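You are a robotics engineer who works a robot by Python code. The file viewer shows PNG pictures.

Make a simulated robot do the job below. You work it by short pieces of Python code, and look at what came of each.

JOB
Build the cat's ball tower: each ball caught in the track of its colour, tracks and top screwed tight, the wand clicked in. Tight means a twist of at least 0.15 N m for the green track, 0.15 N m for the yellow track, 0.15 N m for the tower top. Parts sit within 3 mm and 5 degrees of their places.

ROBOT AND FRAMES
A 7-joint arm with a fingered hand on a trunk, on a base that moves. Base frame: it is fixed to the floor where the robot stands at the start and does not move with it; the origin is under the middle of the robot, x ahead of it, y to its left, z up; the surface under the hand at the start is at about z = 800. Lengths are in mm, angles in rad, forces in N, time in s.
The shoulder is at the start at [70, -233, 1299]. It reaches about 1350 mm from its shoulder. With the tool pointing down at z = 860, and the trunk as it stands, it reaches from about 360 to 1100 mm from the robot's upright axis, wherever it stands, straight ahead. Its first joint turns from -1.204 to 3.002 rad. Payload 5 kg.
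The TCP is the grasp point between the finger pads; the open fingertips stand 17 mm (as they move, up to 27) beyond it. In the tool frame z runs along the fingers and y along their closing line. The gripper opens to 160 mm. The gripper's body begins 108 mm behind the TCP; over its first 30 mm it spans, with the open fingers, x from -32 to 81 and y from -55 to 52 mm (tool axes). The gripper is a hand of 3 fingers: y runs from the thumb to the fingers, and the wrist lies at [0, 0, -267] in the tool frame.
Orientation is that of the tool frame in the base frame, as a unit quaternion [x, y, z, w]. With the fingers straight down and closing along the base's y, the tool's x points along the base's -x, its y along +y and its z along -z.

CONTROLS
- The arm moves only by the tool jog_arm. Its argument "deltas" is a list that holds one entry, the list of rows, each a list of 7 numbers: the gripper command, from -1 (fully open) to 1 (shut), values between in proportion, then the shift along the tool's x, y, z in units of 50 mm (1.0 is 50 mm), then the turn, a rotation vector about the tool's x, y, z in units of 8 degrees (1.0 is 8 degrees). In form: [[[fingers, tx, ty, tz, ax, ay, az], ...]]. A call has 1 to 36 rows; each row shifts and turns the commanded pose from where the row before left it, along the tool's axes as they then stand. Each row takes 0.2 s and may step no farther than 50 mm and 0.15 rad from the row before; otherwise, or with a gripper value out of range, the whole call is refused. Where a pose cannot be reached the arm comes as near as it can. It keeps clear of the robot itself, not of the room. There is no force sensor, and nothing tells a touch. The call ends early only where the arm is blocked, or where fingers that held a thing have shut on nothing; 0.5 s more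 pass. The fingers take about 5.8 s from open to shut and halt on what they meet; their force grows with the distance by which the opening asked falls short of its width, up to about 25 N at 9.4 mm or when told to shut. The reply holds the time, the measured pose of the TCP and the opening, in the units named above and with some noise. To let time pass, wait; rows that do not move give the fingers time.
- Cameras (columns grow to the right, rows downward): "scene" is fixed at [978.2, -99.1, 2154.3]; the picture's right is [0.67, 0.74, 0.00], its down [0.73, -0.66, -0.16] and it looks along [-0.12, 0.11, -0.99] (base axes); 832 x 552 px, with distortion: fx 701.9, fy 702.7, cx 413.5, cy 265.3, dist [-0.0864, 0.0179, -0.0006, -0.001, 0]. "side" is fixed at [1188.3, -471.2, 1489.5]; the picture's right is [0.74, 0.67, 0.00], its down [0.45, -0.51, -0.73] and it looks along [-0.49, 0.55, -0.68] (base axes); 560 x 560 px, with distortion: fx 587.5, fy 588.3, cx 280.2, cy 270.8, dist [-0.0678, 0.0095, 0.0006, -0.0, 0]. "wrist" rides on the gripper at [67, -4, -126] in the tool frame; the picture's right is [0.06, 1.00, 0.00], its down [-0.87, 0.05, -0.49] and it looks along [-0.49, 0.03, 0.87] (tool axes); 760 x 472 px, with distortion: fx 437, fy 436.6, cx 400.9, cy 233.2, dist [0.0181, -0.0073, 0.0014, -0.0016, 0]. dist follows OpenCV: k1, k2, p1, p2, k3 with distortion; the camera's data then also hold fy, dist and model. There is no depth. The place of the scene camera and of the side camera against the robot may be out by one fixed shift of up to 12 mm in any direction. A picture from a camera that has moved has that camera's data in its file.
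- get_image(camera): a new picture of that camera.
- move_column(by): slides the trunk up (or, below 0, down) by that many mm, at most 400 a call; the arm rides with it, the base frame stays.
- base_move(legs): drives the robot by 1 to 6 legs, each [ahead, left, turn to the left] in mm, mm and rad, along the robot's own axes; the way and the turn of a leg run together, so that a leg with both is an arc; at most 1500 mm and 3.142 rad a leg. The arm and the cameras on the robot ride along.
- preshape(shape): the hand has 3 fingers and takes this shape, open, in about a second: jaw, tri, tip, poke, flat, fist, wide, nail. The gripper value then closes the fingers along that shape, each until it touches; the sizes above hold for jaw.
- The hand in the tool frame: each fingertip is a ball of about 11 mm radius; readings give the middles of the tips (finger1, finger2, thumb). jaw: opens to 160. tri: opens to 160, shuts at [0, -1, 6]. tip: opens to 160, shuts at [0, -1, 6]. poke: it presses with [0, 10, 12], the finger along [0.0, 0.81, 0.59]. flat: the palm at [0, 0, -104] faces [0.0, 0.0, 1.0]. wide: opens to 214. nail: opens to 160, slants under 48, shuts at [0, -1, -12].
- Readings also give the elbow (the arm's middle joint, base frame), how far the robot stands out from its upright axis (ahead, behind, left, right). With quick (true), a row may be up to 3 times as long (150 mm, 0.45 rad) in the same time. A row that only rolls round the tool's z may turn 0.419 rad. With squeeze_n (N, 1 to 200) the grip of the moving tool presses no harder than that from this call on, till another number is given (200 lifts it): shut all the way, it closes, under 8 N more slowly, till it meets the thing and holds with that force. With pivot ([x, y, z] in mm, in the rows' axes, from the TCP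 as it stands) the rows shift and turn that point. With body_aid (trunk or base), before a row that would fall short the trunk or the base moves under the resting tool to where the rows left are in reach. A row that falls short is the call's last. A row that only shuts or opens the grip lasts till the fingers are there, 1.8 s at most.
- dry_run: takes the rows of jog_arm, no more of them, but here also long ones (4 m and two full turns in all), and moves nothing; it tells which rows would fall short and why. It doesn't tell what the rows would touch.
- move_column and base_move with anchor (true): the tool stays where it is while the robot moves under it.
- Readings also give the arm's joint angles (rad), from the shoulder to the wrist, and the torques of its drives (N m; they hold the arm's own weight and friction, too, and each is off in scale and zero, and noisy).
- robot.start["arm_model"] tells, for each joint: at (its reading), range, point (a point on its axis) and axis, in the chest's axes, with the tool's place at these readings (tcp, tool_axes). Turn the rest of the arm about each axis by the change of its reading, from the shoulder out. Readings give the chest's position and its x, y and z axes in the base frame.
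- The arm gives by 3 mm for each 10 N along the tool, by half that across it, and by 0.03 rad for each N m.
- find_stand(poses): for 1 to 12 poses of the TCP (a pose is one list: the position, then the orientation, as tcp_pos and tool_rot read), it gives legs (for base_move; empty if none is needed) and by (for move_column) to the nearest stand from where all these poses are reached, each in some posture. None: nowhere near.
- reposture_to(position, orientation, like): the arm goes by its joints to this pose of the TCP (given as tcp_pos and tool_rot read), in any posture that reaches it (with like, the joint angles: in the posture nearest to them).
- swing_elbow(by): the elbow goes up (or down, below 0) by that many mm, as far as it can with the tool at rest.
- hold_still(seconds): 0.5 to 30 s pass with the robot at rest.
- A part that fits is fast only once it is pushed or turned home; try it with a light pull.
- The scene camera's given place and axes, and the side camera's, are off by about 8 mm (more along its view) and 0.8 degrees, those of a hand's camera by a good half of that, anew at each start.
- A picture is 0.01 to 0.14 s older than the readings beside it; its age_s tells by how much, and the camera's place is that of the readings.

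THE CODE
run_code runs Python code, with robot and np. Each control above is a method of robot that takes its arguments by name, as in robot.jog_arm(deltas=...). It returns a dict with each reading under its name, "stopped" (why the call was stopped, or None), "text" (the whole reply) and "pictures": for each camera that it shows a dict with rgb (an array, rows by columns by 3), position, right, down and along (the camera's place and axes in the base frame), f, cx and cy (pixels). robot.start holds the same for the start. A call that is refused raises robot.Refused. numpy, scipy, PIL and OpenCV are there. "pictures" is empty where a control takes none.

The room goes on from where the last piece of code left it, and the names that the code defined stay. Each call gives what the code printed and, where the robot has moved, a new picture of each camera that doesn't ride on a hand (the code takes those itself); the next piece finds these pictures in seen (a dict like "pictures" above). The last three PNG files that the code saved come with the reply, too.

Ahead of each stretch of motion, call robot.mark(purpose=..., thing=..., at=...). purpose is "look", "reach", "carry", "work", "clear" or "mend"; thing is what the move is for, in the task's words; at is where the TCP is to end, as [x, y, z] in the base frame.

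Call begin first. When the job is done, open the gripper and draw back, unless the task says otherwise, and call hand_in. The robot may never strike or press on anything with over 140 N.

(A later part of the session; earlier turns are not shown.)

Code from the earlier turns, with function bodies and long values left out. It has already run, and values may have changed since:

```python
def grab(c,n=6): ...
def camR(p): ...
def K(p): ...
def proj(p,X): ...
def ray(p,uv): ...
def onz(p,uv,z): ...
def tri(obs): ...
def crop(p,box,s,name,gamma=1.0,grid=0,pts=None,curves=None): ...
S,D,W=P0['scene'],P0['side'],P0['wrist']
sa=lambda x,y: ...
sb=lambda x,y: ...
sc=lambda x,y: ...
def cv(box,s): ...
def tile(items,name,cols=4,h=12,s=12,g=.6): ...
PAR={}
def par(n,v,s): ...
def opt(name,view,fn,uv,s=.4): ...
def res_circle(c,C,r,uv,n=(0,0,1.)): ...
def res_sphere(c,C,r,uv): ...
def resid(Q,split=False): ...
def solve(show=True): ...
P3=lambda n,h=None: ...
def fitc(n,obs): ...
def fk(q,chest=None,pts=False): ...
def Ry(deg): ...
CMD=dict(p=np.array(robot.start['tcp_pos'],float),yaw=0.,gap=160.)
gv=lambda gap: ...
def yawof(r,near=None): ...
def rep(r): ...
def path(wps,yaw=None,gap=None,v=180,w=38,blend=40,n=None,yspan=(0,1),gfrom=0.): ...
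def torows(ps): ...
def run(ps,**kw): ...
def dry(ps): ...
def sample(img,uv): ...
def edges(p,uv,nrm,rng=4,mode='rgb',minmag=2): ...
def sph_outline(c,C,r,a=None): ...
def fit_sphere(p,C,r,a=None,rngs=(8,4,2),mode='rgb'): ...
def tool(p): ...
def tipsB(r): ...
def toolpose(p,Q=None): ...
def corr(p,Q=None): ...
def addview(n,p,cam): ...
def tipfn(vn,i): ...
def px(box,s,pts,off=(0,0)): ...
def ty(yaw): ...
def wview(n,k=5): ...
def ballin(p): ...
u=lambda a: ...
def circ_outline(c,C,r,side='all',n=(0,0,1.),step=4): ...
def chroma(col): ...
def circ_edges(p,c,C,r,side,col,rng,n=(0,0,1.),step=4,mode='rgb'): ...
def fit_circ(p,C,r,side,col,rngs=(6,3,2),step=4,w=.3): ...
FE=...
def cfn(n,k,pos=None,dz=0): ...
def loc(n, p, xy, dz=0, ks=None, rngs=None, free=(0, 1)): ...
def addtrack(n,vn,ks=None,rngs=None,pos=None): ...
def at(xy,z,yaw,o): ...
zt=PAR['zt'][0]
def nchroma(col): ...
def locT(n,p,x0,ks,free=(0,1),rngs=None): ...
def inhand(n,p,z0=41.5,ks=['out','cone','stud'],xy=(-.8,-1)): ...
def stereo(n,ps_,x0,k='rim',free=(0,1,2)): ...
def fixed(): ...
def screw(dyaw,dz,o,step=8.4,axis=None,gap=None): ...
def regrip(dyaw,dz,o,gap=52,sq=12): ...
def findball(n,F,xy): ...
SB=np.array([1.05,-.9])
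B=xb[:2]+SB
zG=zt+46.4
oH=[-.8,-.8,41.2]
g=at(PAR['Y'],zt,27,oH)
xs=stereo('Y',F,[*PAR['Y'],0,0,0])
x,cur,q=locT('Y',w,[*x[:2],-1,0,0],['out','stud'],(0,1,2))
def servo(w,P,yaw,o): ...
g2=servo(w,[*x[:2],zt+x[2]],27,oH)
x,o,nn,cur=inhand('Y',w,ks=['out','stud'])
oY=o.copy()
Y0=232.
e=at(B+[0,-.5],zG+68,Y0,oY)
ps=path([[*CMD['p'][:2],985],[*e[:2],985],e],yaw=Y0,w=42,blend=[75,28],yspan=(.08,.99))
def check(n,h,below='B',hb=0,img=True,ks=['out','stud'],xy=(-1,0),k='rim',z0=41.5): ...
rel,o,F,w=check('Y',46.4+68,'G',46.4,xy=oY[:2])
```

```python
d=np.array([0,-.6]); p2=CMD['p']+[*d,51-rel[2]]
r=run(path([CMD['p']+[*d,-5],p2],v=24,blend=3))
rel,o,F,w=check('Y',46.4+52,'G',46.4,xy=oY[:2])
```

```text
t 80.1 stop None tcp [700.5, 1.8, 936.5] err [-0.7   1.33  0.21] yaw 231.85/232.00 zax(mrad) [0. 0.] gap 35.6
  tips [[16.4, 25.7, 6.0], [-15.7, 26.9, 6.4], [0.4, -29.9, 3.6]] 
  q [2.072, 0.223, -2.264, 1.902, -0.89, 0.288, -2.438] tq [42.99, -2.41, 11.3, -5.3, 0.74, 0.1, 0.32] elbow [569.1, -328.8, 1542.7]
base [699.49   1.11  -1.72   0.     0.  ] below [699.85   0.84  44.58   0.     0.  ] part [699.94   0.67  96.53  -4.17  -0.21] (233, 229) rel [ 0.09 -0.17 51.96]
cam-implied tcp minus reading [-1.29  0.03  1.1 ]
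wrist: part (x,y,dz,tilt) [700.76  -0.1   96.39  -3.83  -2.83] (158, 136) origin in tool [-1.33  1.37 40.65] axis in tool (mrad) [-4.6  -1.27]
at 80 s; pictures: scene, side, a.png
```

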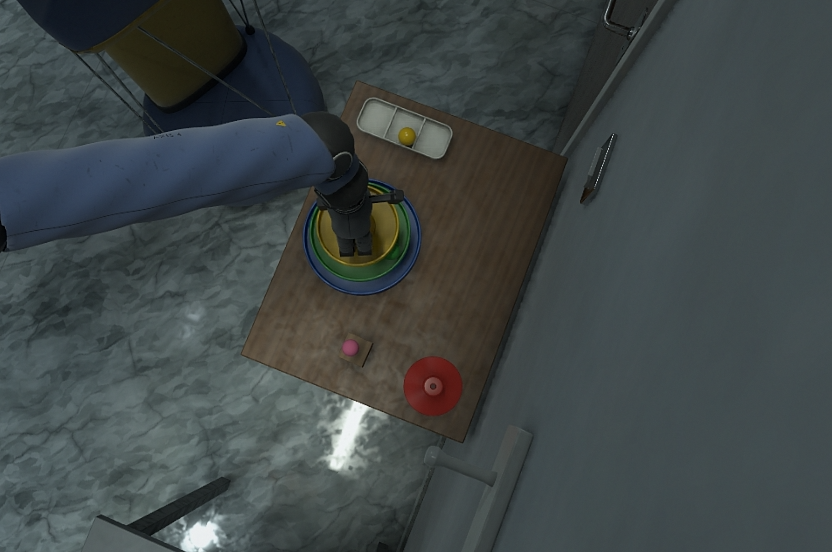

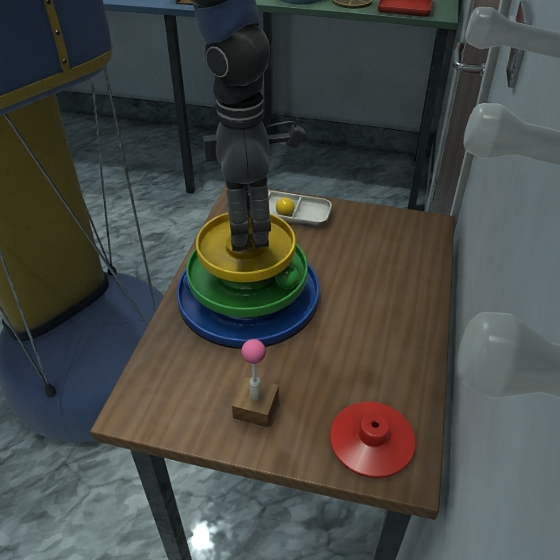

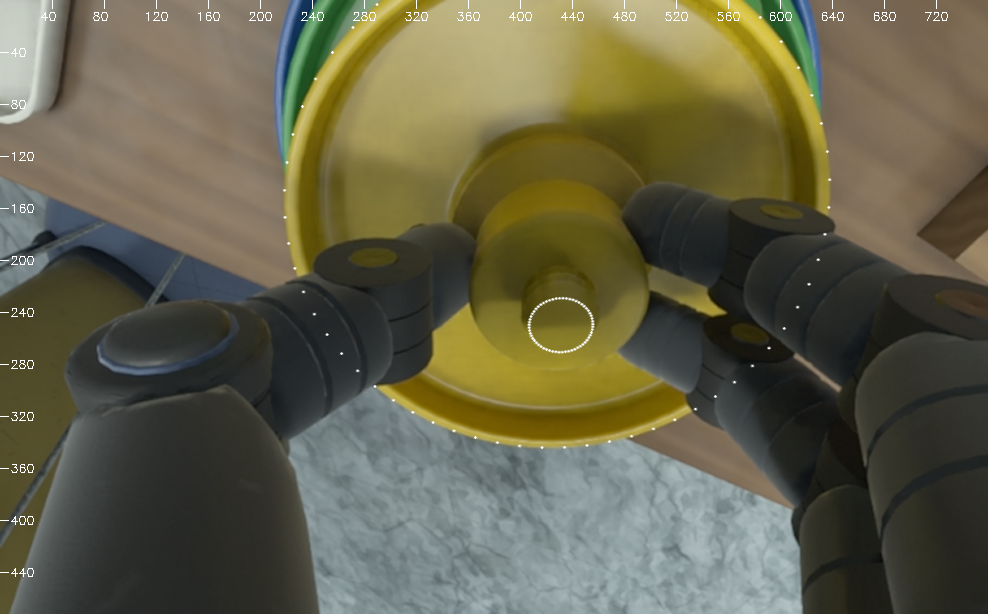

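```python
oY=np.array([-1.2,1.4,40.7])
robot.mark(purpose='work',thing='yellow track',at=[*map(float,CMD['p']-[0,0,6])])
r=run(screw(-296,-3.3,oY,14),squeeze_n=12)
rel,o,F,w=check('Y',46.4+48.7,'G',46.4,xy=oY[:2])
```

```text
t 85.1 stop None tcp [698.7, -0.5, 932.8] err [-1.08  0.38 -0.19] yaw -64.17/-64.00 zax(mrad) [-0.63  2.76] gap 36.4
  tips [[14.5, 27.1, 5.4], [-14.9, 27.1, 5.6], [0.0, -29.6, 4.8]] 
  q [1.841, 0.349, -1.939, 1.878, -1.236, 0.155, 2.63] tq [44.37, -1.84, 13.4, -2.58, 0.21, 0.16, 0.23] elbow [595.7, -392.1, 1427.2]
base [699.47   1.03  -1.7    0.     0.  ] below [699.85   0.81  44.58   0.     0.  ] part [700.04   0.51  93.5   -2.75  -0.34] (240, 227) rel [ 0.2  -0.29 48.92]
cam-implied tcp minus reading [-0.81  0.82  1.52]
wrist: part (x,y,dz,tilt) [700.79  -1.07  92.95   2.24  -3.13] (157, 141) origin in tool [-1.53  1.61 40.39] axis in tool (mrad) [-1.03  1.29]
at 85 s; pictures: scene, side, a.png
```

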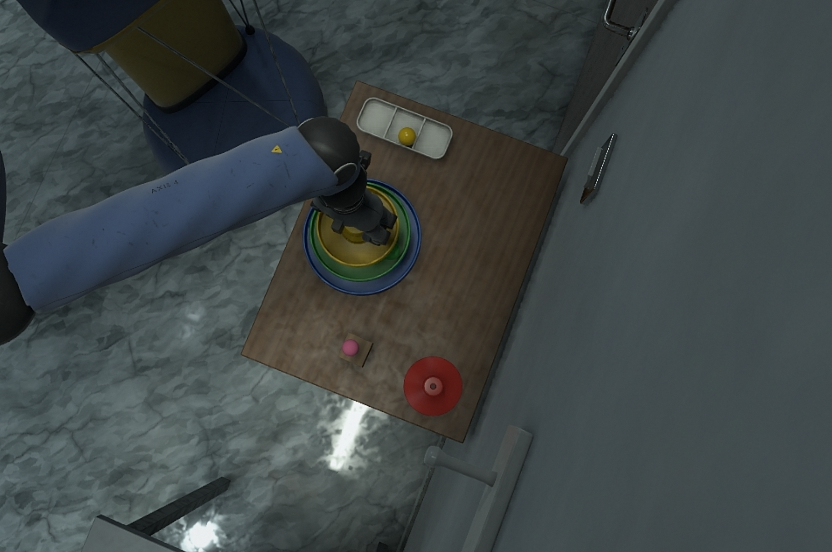

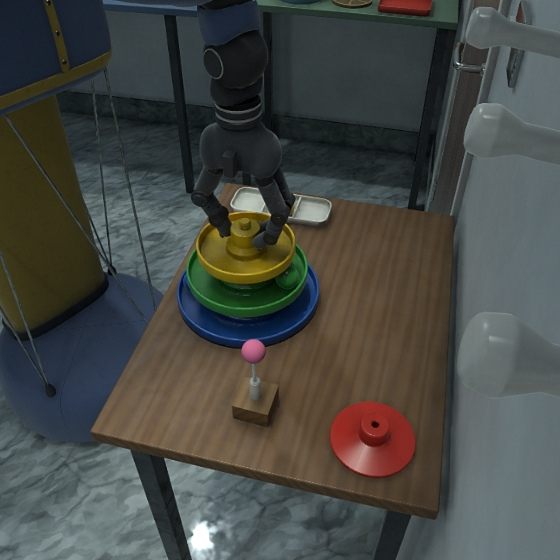

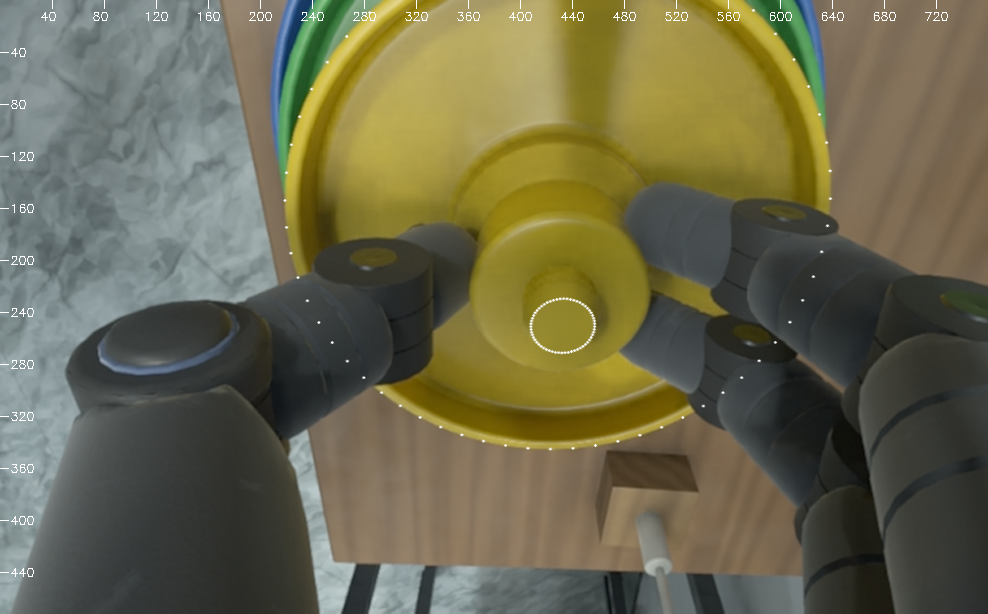

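```python
r=regrip(290,1.6,oY)
rel,o,F,w=check('Y',46.4+48.7,'G',46.4,xy=oY[:2])
assert abs(rel[2]-48.9)<.6 and 33<r['finger_gap']<40
r=run(screw(-242,-3.8,(oY+o)/2,14))
rel,o,F,w=check('Y',46.4+46.3,'G',46.4,xy=oY[:2])
```

```text
t 91.4 stop None tcp [699.6, 1.3, 934.1] err [-1.79  0.81 -0.49] yaw 225.80/226.00 zax(mrad) [-3.69 -1.56] gap 34.4
  tips [[15.0, 27.5, 5.9], [-14.9, 27.9, 7.2], [0.0, -29.6, 4.8]] 
  q [2.185, 0.113, -2.452, 1.92, -0.653, 0.342, -2.253] tq [44.64, 2.02, 6.77, -8.06, -0.01, -0.49, 0.28] elbow [543.6, -274.5, 1597.8]
base [699.48   1.06  -1.7    0.     0.  ] below [699.86   0.83  44.6    0.     0.  ] part [699.92   0.72  93.15  -4.78  -0.41] (247, 244) rel [ 0.06 -0.11 48.55]
cam-implied tcp minus reading [0.41 0.5  0.04]
wrist: part (x,y,dz,tilt) [700.24  -0.57  94.21   0.66  -2.42] (157, 138) origin in tool [-0.75  1.83 40.43] axis in tool (mrad) [-4.96  0.6 ]
t 95.6 stop None tcp [699.2, -2.4, 931.8] err [-1.29  0.21  1.01] yaw -15.98/-16.00 zax(mrad) [6.5  3.13] gap 35.0
  tips [[15.0, 27.5, 5.9], [-15.1, 28.2, 6.1], [0.5, -28.1, 4.4]] 
  q [1.841, 0.353, -1.95, 1.883, -1.223, 0.147, 1.789] tq [44.72, -2.6, 13.45, -3.36, -0.15, 0.11, 0.4] elbow [591.5, -391.8, 1428.7]
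base [699.61   0.93  -1.72   0.     0.  ] below [699.84   0.74  44.48   0.     0.  ] part [700.06   0.58  90.67  -6.12  -3.52] (215, 214) rel [ 0.22 -0.16 46.2 ]
cam-implied tcp minus reading [ 0.81  0.38 -0.21]
wrist: part (x,y,dz,tilt) [701.05   0.08  92.45   1.16  -0.24] (153, 140) origin in tool [-0.88  2.71 39.91] axis in tool (mrad) [-6.56  4.88]
at 96 s; pictures: scene, side, a.png
```

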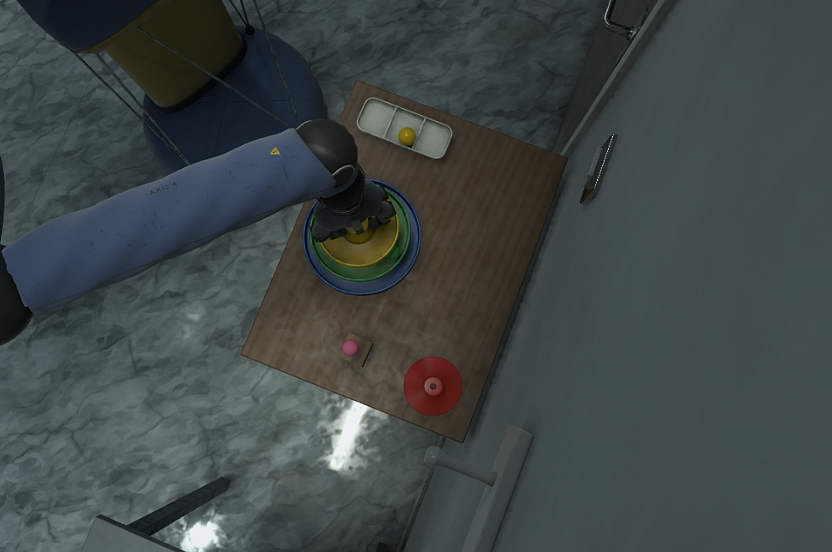

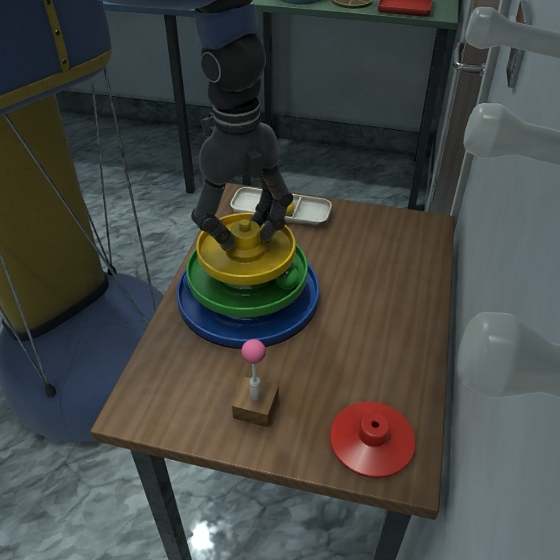

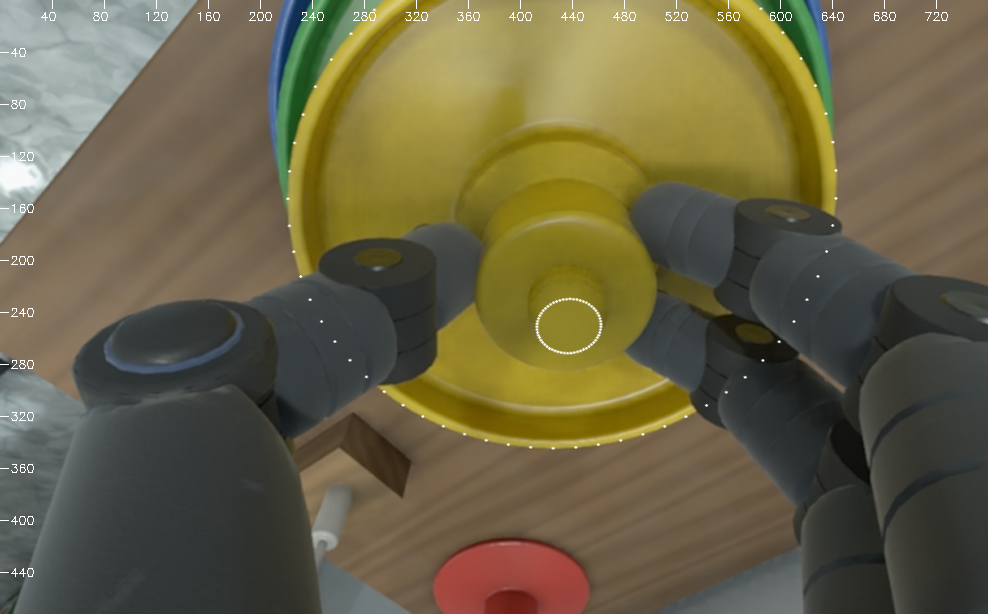

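```python
r=run(screw(-18,-.8,[-1,2.2],5))
rel,o,F,w=check('Y',46.4+46.3,'G',46.4,xy=(-2,2))
```

```text
t 96.8 stop None tcp [696.6, -1.6, 931.0] err [-3.4   0.44  1.01] yaw -33.50/-34.00 zax(mrad) [1.73 5.75] gap 34.0
  tips [[14.8, 25.0, 6.0], [-15.4, 30.5, 7.1], [-0.1, -28.6, 5.4]] 
  q [1.859, 0.346, -1.972, 1.887, -1.199, 0.161, 2.101] tq [48.02, 0.68, 10.79, -5.66, -1.87, -1.78, 0.72] elbow [592.6, -393.4, 1441.2]
base [700.21   0.69  -1.74   0.     0.  ] below [700.53   0.45  44.6    0.     0.  ] part [700.86   0.37  90.77  -6.02  -6.6 ] (211, 210) rel [ 0.33 -0.08 46.17]
cam-implied tcp minus reading [ 1.43  0.96 -0.19]
wrist: part (x,y,dz,tilt) [701.32  -1.43  91.86   0.25   0.43] (162, 141) origin in tool [-3.91  2.52 39.69] axis in tool (mrad) [1.76 6.25]
at 97 s; pictures: scene, side, a.png
```

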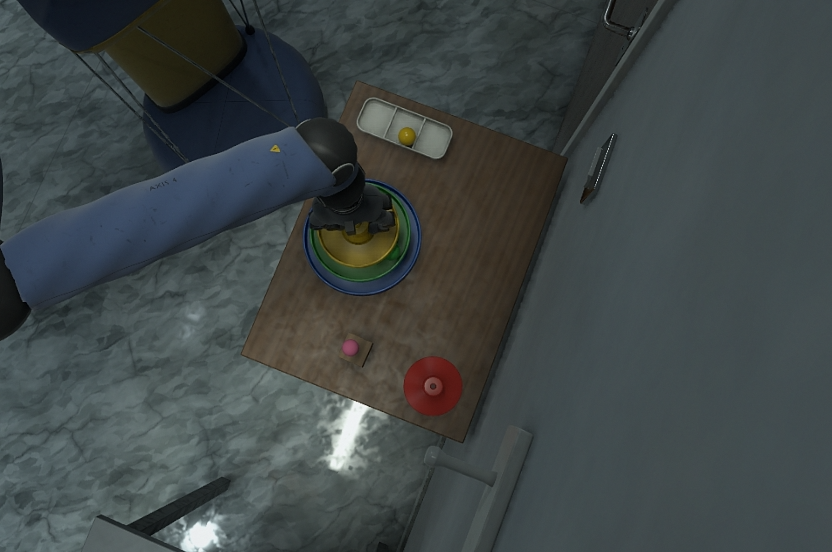

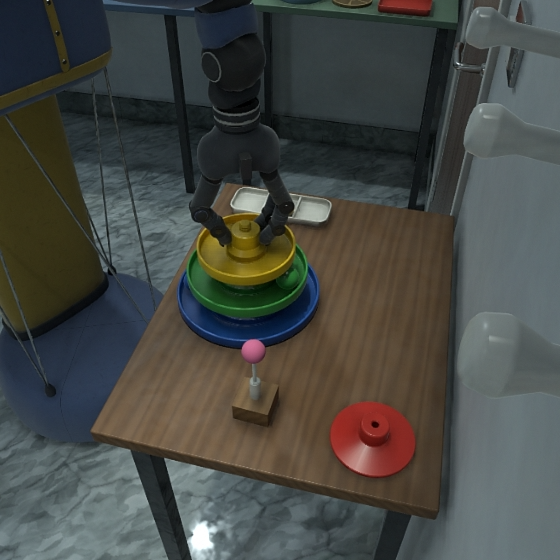

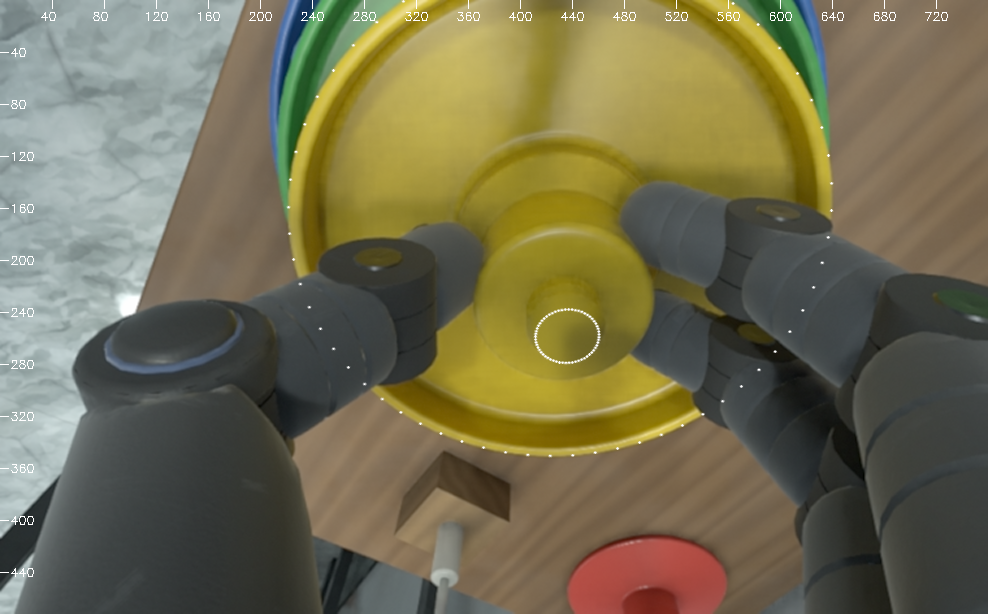

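```python
s=F[1]; C0=onz(corr(s),(406.4,135.6),zt+23.4)[0]; C,e=fit_sphere(s,C0,17.5,rngs=(3,2)); yb=onz(corr(s),proj(corr(s),C),zt+23.4)[0]; print(yb,len(e))
robot.mark(purpose='clear',thing='yellow track',at=[*map(float,CMD['p'][:2]),1000.])
r=run([(CMD['p'].copy(),CMD['yaw'],50.)])
g=at(yb[:2],yb[2],27,[0,.8,12.8])
robot.mark(purpose='reach',thing='yellow ball',at=[*map(float,g)])
ps=path([[*CMD['p'][:2],1006],[*g[:2],985],[*g[:2],872]],yaw=27,gap=50,v=140,blend=[25,75],yspan=(.12,.85))
ps=[(p,y,50. if i<7 else 43.) for i,(p,y,_) in enumerate(ps)]
r=run(ps)
w=wview('Wt'); C,e=fit_sphere(w,yb,17.6); print(C,len(e),onz(corr(w),proj(corr(w),C),yb[2]))
crop(w,(0,0,760,472),1.5,'a.png',.7,40,curves=[e])
F=fixed(); xb=stereo('B',F,[*(B-SB),-1.5,0,0])[0]; print(xb,stereo('G',F,[*xb[:2],45,0,0],free=range(5)),stereo('Y',F,[*xb[:2],91,0,0],free=range(5))); B=xb[:2]+SB
```

```text
[607.35 196.74 822.86] 54
t 98.0 stop None tcp [698.1, -1.8, 929.5] err [-1.9   0.24 -0.49] yaw -34.19/-34.00 zax(mrad) [1.18 3.82] gap 49.2
  tips [[14.6, 36.2, 6.3], [-14.6, 36.4, 7.8], [0.3, -36.1, 5.4]] 
  q [1.859, 0.346, -1.974, 1.885, -1.201, 0.159, 2.11] tq [47.68, -3.24, 14.4, -4.27, 0.5, 0.0, 0.34] elbow [592.6, -393.4, 1441.2]
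t 101.8 stop None tcp [608.1, 195.6, 872.1] err [-0.32 -0.02  0.1 ] yaw 26.82/27.00 zax(mrad) [-1.94 -0.46] gap 41.6
  tips [[15.1, 32.7, 7.1], [-14.6, 32.2, 6.5], [-1.2, -32.9, 5.3]] 
  q [1.836, -0.028, -2.016, 1.815, -1.075, 0.15, 1.353] tq [45.27, 1.76, 14.51, -2.92, 0.53, -0.2, 0.25] elbow [616.1, -185.0, 1433.2]
cam-implied tcp minus reading [-0.6   1.22  0.17]
[607.27 196.2  823.74] 38 [[607.53 196.4  822.86]]
[700.3    0.64  -1.83   0.     0.  ] (array([701.04,   0.27,  43.72, -12.83,   7.36]), (276, 271)) (array([700.91,   0.  ,  90.81,  -7.62,   4.4 ]), (321, 320))
at 102 s; pictures: scene, side, a.png
```

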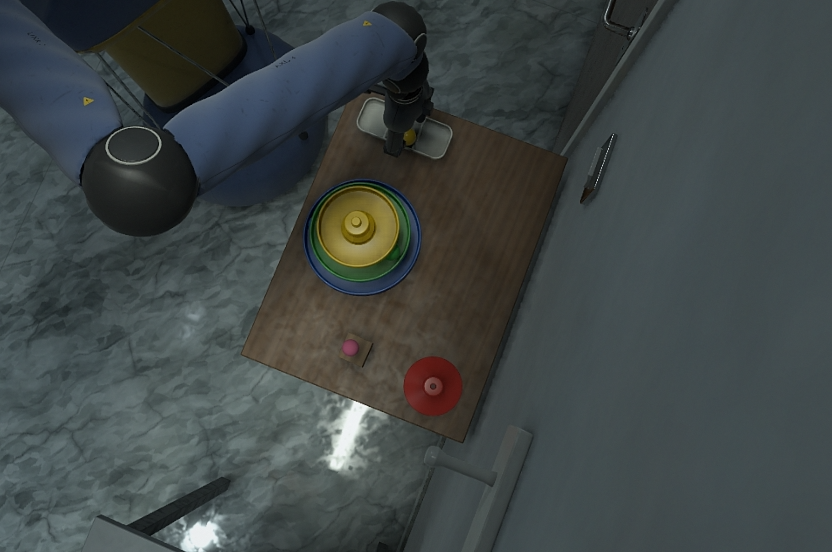

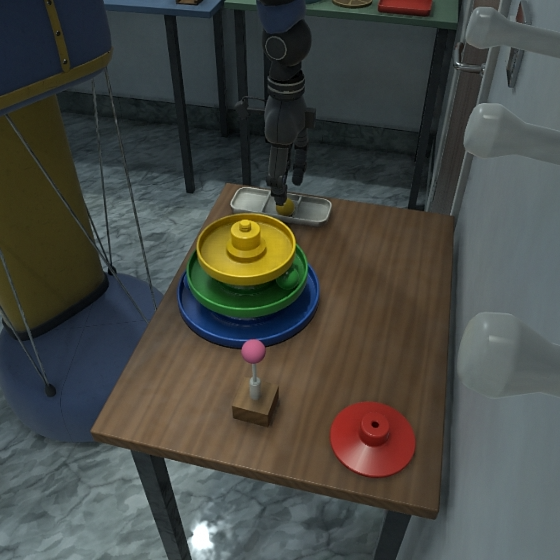

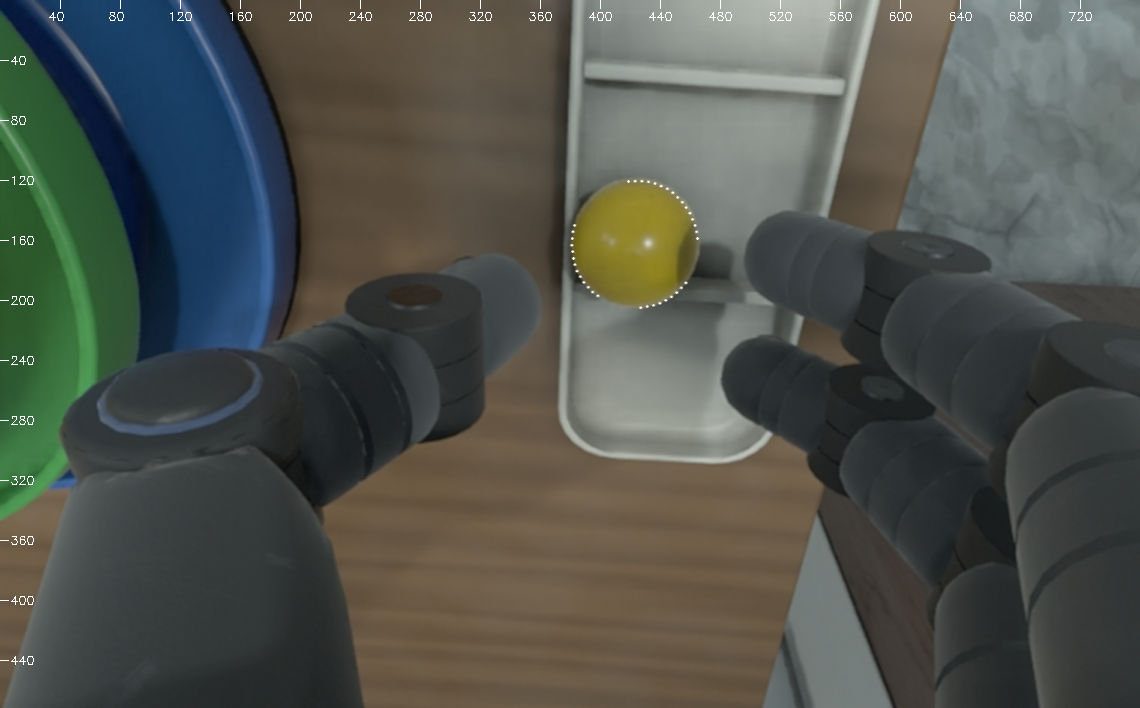

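```python
g=np.r_[CMD['p'][:2],835.0]
ps=path([g],v=60); ps+=[ps[-1],(ps[-1][0],27,0.)]
r=run(ps,squeeze_n=7)
w=wview('Wt'); print(ballin(w)); crop(w,(0,0,760,472),1.5,'a.png',.7,40)
```

```text
t 104.8 stop None tcp [607.0, 196.9, 835.0] err [-1.42  1.28  0.  ] yaw 26.82/27.00 zax(mrad) [0. 0.] gap 25.0
  tips [[15.2, 22.4, 7.8], [-15.1, 24.3, 5.6], [-0.2, -24.2, 5.2]] 
  q [1.785, -0.038, -2.044, 1.792, -1.061, 0.105, 1.34] tq [45.85, 0.29, 14.79, -2.87, 0.37, -0.14, 0.4] elbow [620.7, -181.7, 1401.2]
cam-implied tcp minus reading [0.74 0.08 1.3 ]
(array([1.04, 2.43, 8.06]), array([604.98, 198.6 , 826.94]))
at 105 s; pictures: scene, side, a.png
```

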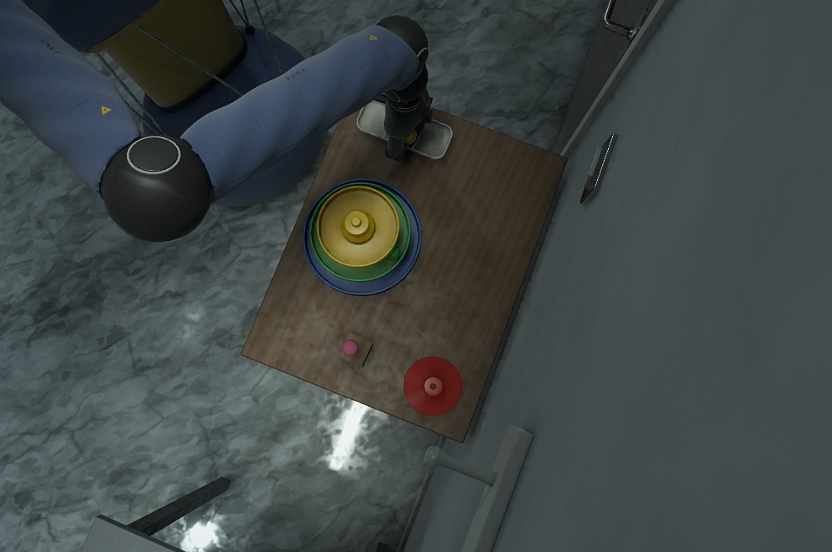

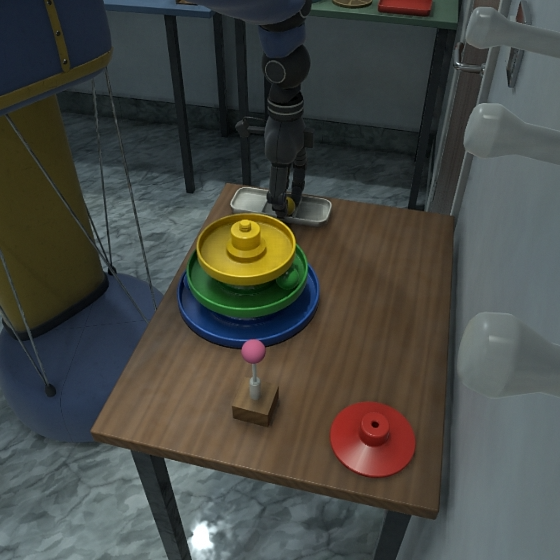

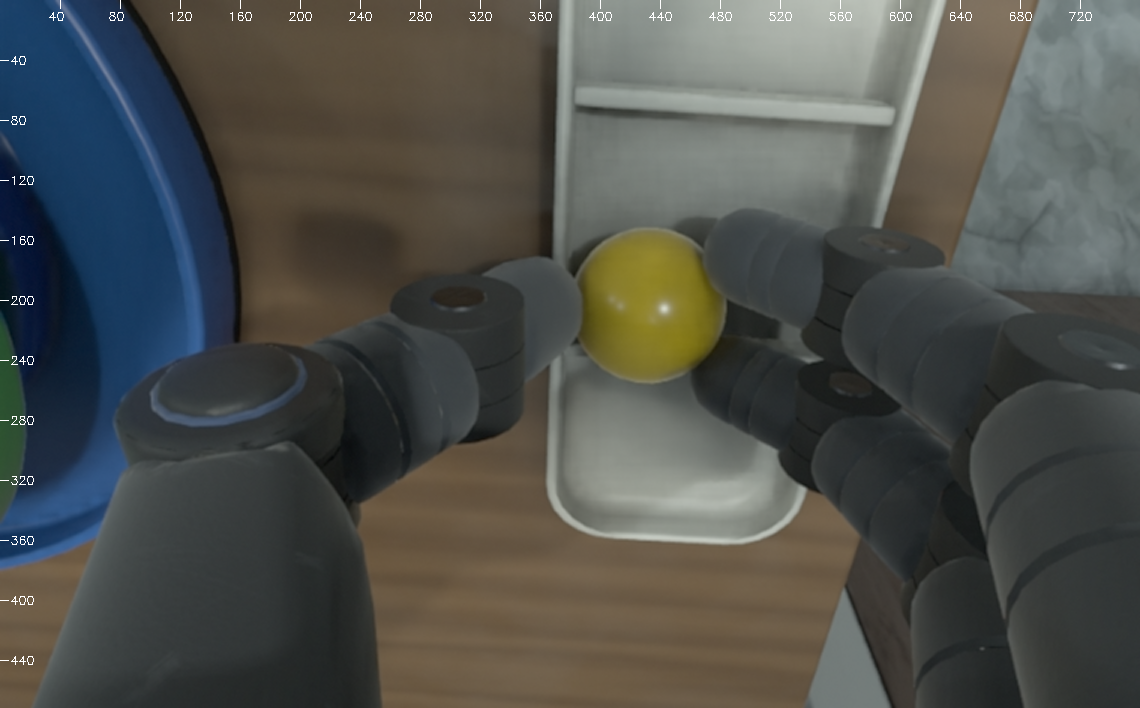

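```python
ob=[.4,2.4,9.5]; zY=zG+46.3
g=at(B+51*u(19),zY+26.5,27,ob)
robot.mark(purpose='carry',thing='yellow ball',at=[*map(float,g)])
r=run(path([[*CMD['p'][:2],995],[*g[:2],995],g+[0,0,9]],v=140,blend=[90,30]))
w=wview('Wt'); print(ballin(w)); x,cur,q=locT('Y',w,[*B,92.7,0,0],['out','stud']); print(x,q,B)
T=tipsB(r); print(np.linalg.norm(T[:,:2]-x[:2],axis=1),T[:,2]-zY, np.linalg.norm(ballin(w)[1][:2]-x[:2]))
crop(w,(0,0,760,472),1.5,'a.png',.7,40,curves=cur)
F=fixed(); crop(F[0],(160,170,340,350),6,'b.png',.6,20)
```

```text
t 108.8 stop None tcp [749.3, 14.6, 935.4] err [-2.41  0.62 -0.66] yaw 26.82/27.00 zax(mrad) [-1.94 -0.46] gap 25.0
  tips [[14.8, 23.2, 6.3], [-15.1, 24.3, 5.6], [-0.2, -24.2, 5.2]] 
  q [1.937, 0.257, -2.103, 1.754, -1.086, 0.269, 1.002] tq [49.14, -3.49, 13.13, -5.44, 0.55, -0.34, 0.39] elbow [591.0, -343.7, 1479.5]
cam-implied tcp minus reading [ 1.3  -1.38 -0.03]
(array([0.6 , 2.62, 9.5 ]), array([747.56,  16.67, 925.9 ]))
[700.66   0.36  92.7    0.     0.  ] (116, 32) [701.35  -0.26]
[37.7  66.64 60.17] [36.98 37.62 38.03] 49.653279109936996
at 109 s; pictures: scene, side, a.png, b.png
```

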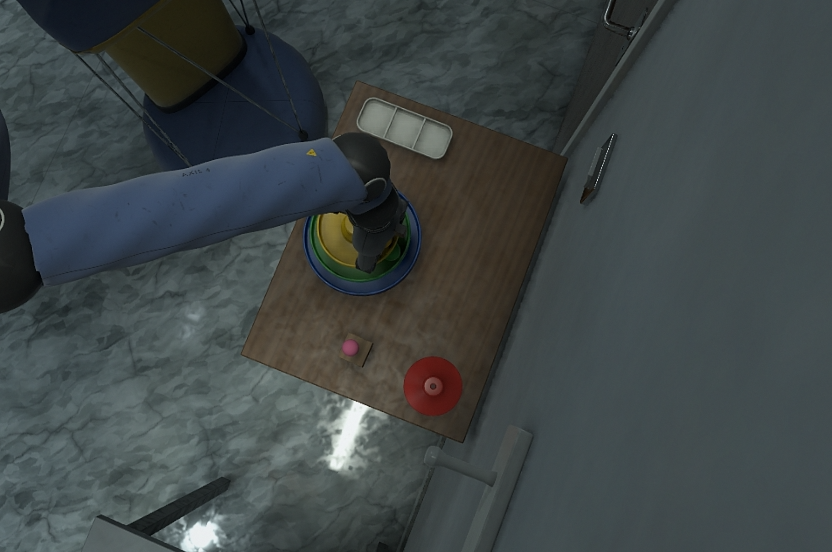

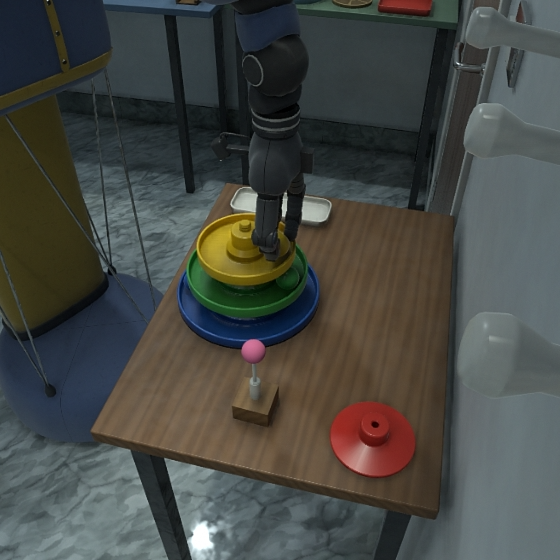

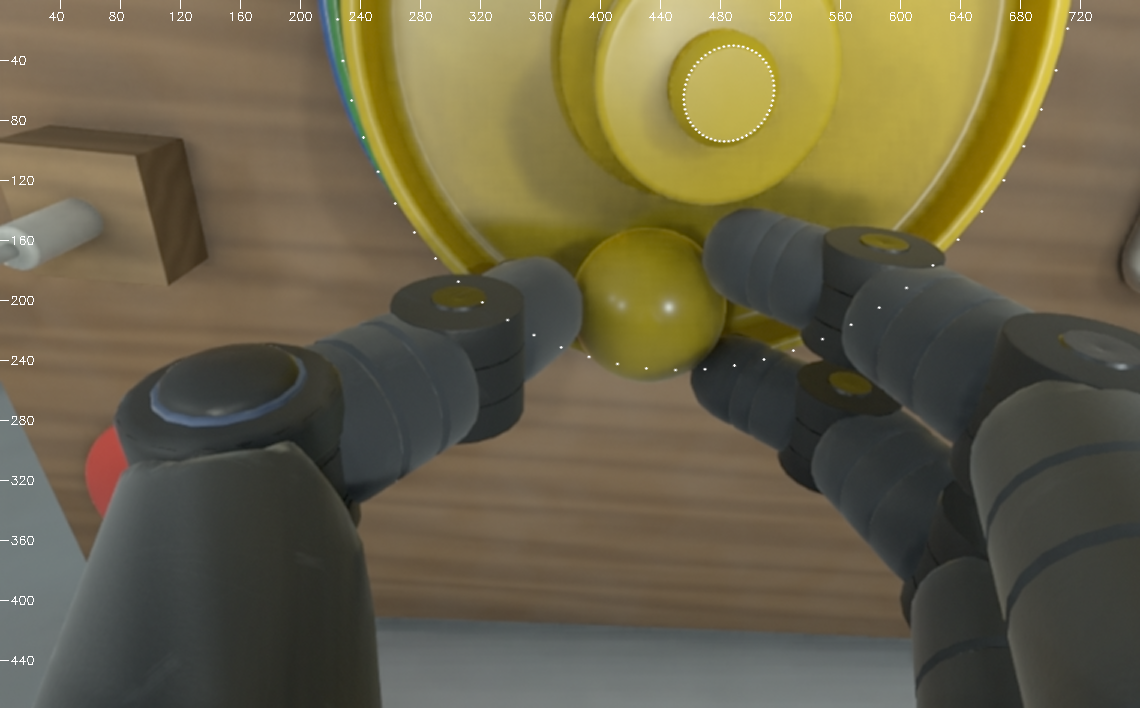

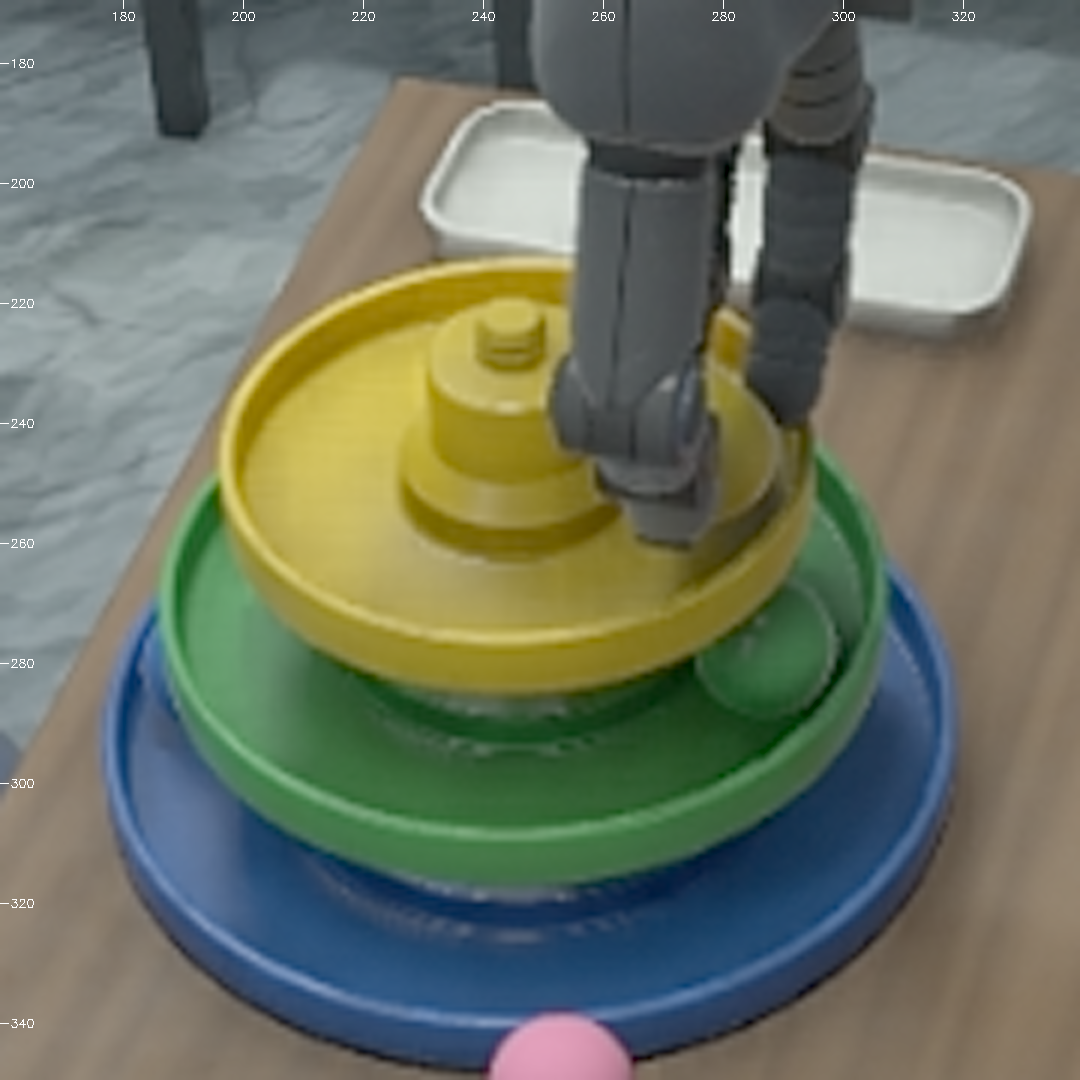

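```python
FE['R']=dict(out=(56,4.5,'all'),hole=(5,35.5,'all')); par('Rout',[56,4.5],[1,2]); par('Rhole',[5,35.5],[.5,2])
print(PAR['R'],stereo('R',F,[*PAR['R'],0,0,0],'out'),stereo('R',[D,S],[*PAR['R'],0,0,0],'out'))
ps=path([CMD['p']+[0,0,-7.5]],n=3); ps+=[(ps[-1][0],27,33.)]
r=run(ps)
oR=[-.8,0,32.8]
g=at(PAR['R'],zt,27,oR)
robot.mark(purpose='reach',thing='tower top',at=[*map(float,g)])
ps=path([[*(CMD['p'][:2]+2*u(19)),990],[900,-35,980],[*g[:2],915],[*g[:2],868]],gap=48,v=130,blend=[28,50,28],gfrom=.1); dry(ps)
r=run(ps)
w=wview('WR'); F=fixed(); print(stereo('R',F,[*PAR['R'],0,0,0],'out'))
x,cur,q=locT('R',w,[*PAR['R'],0,0,0],['out'],(0,1,2)); print(x,q)
crop(w,(0,0,760,472),1.8,'a.png',.7,40,curves=cur+[circ_outline(corr(w),np.r_[x[:2],zt+x[2]+35.5],5,step=20)[0]])
```

```text
[1007.56  -84.4 ] (array([1007.76,  -83.95,   -1.47,    0.  ,    0.  ]), (360, 357)) (array([1007.65,  -83.91,   -1.54,    0.  ,    0.  ]), (360, 357))
t 110.6 stop None tcp [750.5, 14.3, 928.5] err [-1.21  0.32 -0.06] yaw 26.60/27.00 zax(mrad) [ 2.41 -1.49] gap 32.9
  tips [[15.1, 27.2, 7.0], [-16.0, 26.4, 6.4], [0.1, -28.0, 5.1]] 
  q [1.927, 0.255, -2.105, 1.751, -1.082, 0.258, 1.002] tq [47.08, -3.12, 12.89, -4.4, 0.85, -0.02, 0.33] elbow [594.1, -344.9, 1475.8]
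every row is in reach
fingertips at the last pose, as now bent (base frame): [[980.0, -68.0, 861.0], [1007.0, -55.0, 862.0], [1018.0, -110.0, 864.0]]
t 115.3 stop None tcp [1006.3, -84.0, 867.6] err [-1.25  1.16 -0.4 ] yaw 26.82/27.00 zax(mrad) [ 0.46 -1.94] gap 47.6
  tips [[15.1, 36.1, 7.3], [-15.1, 35.6, 6.2], [0.2, -36.4, 4.9]] 
  q [1.728, 0.124, -2.215, 0.935, -1.134, 0.48, 0.403] tq [58.86, -2.93, 7.98, -8.56, 0.53, 0.01, 0.31] elbow [628.1, -268.3, 1363.0]
cam-implied tcp minus reading [-1.   -0.66 -0.04]
(array([1007.99,  -84.19,   -1.11,    0.  ,    0.  ]), (181, 180))
[1008.54  -84.58   -0.66    0.      0.  ] (145, 145)
at 115 s; pictures: scene, side, a.png
```

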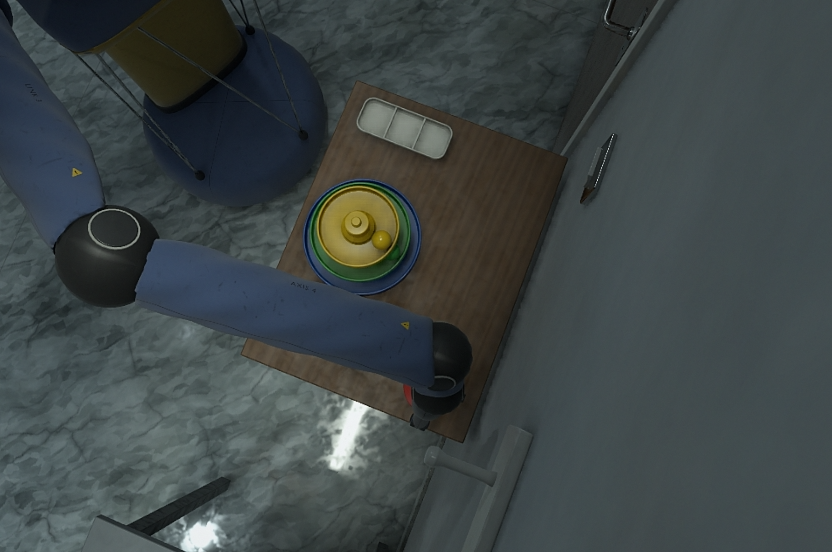

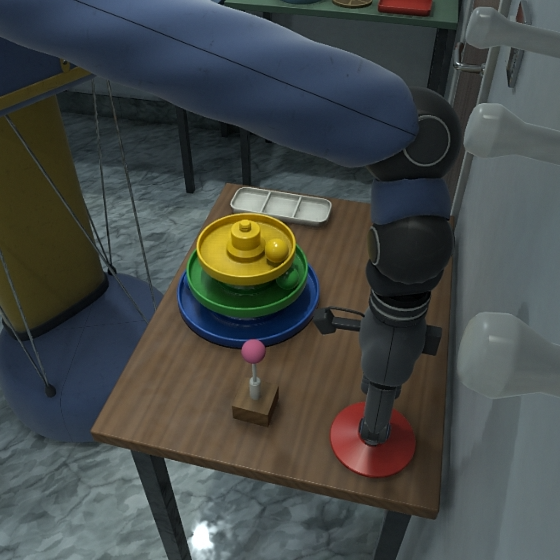

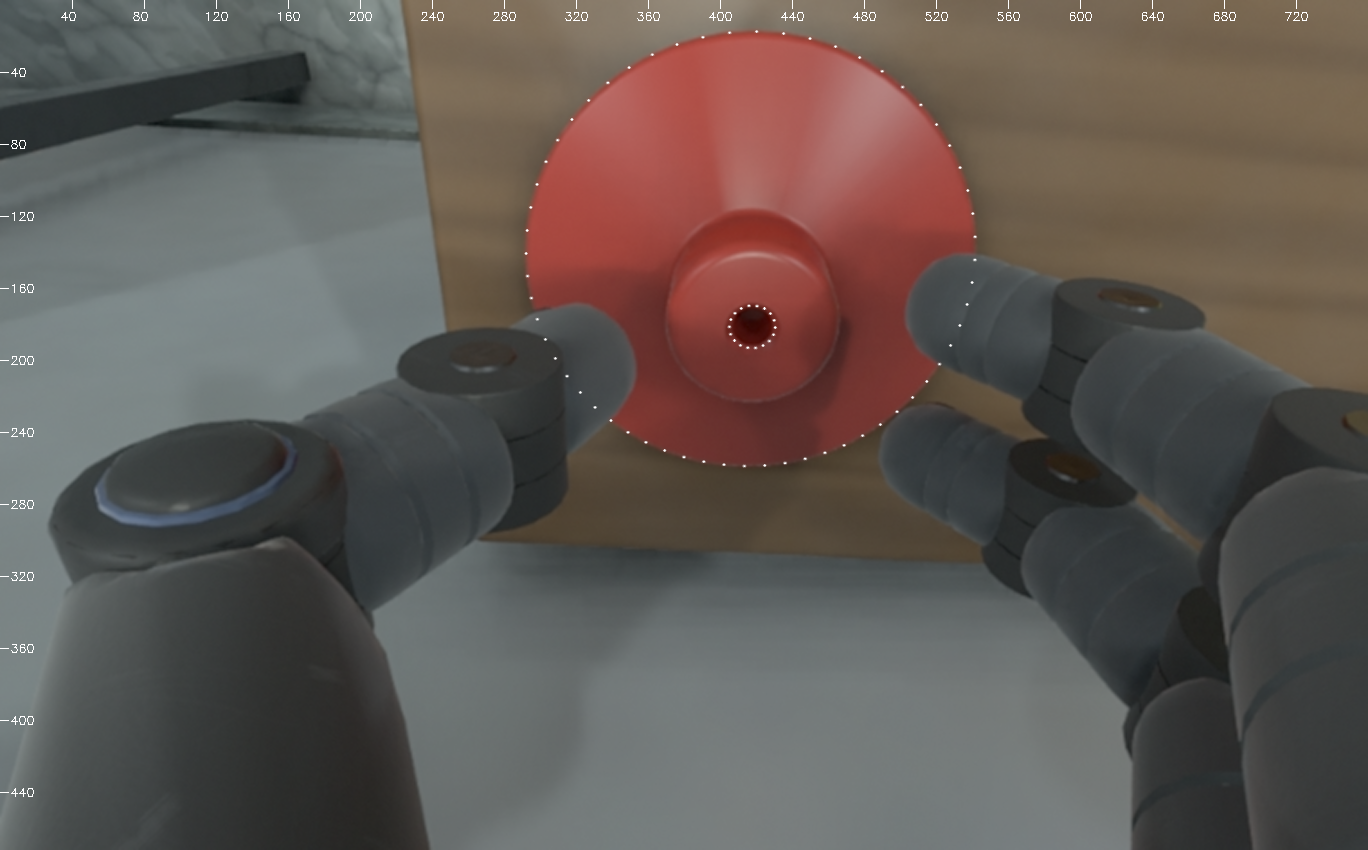

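```python
g=CMD['p']+[1.3,0,-36.8]
ps=path([[*g[:2],856],g],v=60,blend=8); ps+=[ps[-1],(ps[-1][0],27,0.)]
r=run(ps,squeeze_n=15)
w=wview('WR2'); x,o,nn,cur=inhand('R',w,32.5,ks=['out','hole'],xy=(-.8,0)); crop(w,(0,0,760,472),1.8,'a.png',.7,40,curves=cur)
```

```text
t 118.5 stop None tcp [1007.7, -85.4, 830.7] err [-1.15 -0.24 -0.5 ] yaw 26.82/27.00 zax(mrad) [-4.35  1.02] gap 30.9
  tips [[15.2, 24.6, 5.6], [-15.4, 24.2, 6.4], [0.0, -27.3, 4.6]] 
  q [1.662, 0.12, -2.166, 0.881, -1.154, 0.428, 0.358] tq [58.98, -3.72, 8.83, -7.26, 0.52, -0.3, 0.38] elbow [629.2, -268.2, 1328.0]
cam-implied tcp minus reading [-0.9   0.11  0.68]
wrist: part (x,y,dz,tilt) [1007.52  -84.45   -0.89  -11.96    3.56] (162, 135) origin in tool [-0.38  0.84 32.13] axis in tool (mrad) [12.5  11.45]
at 119 s; pictures: scene, side, a.png
```

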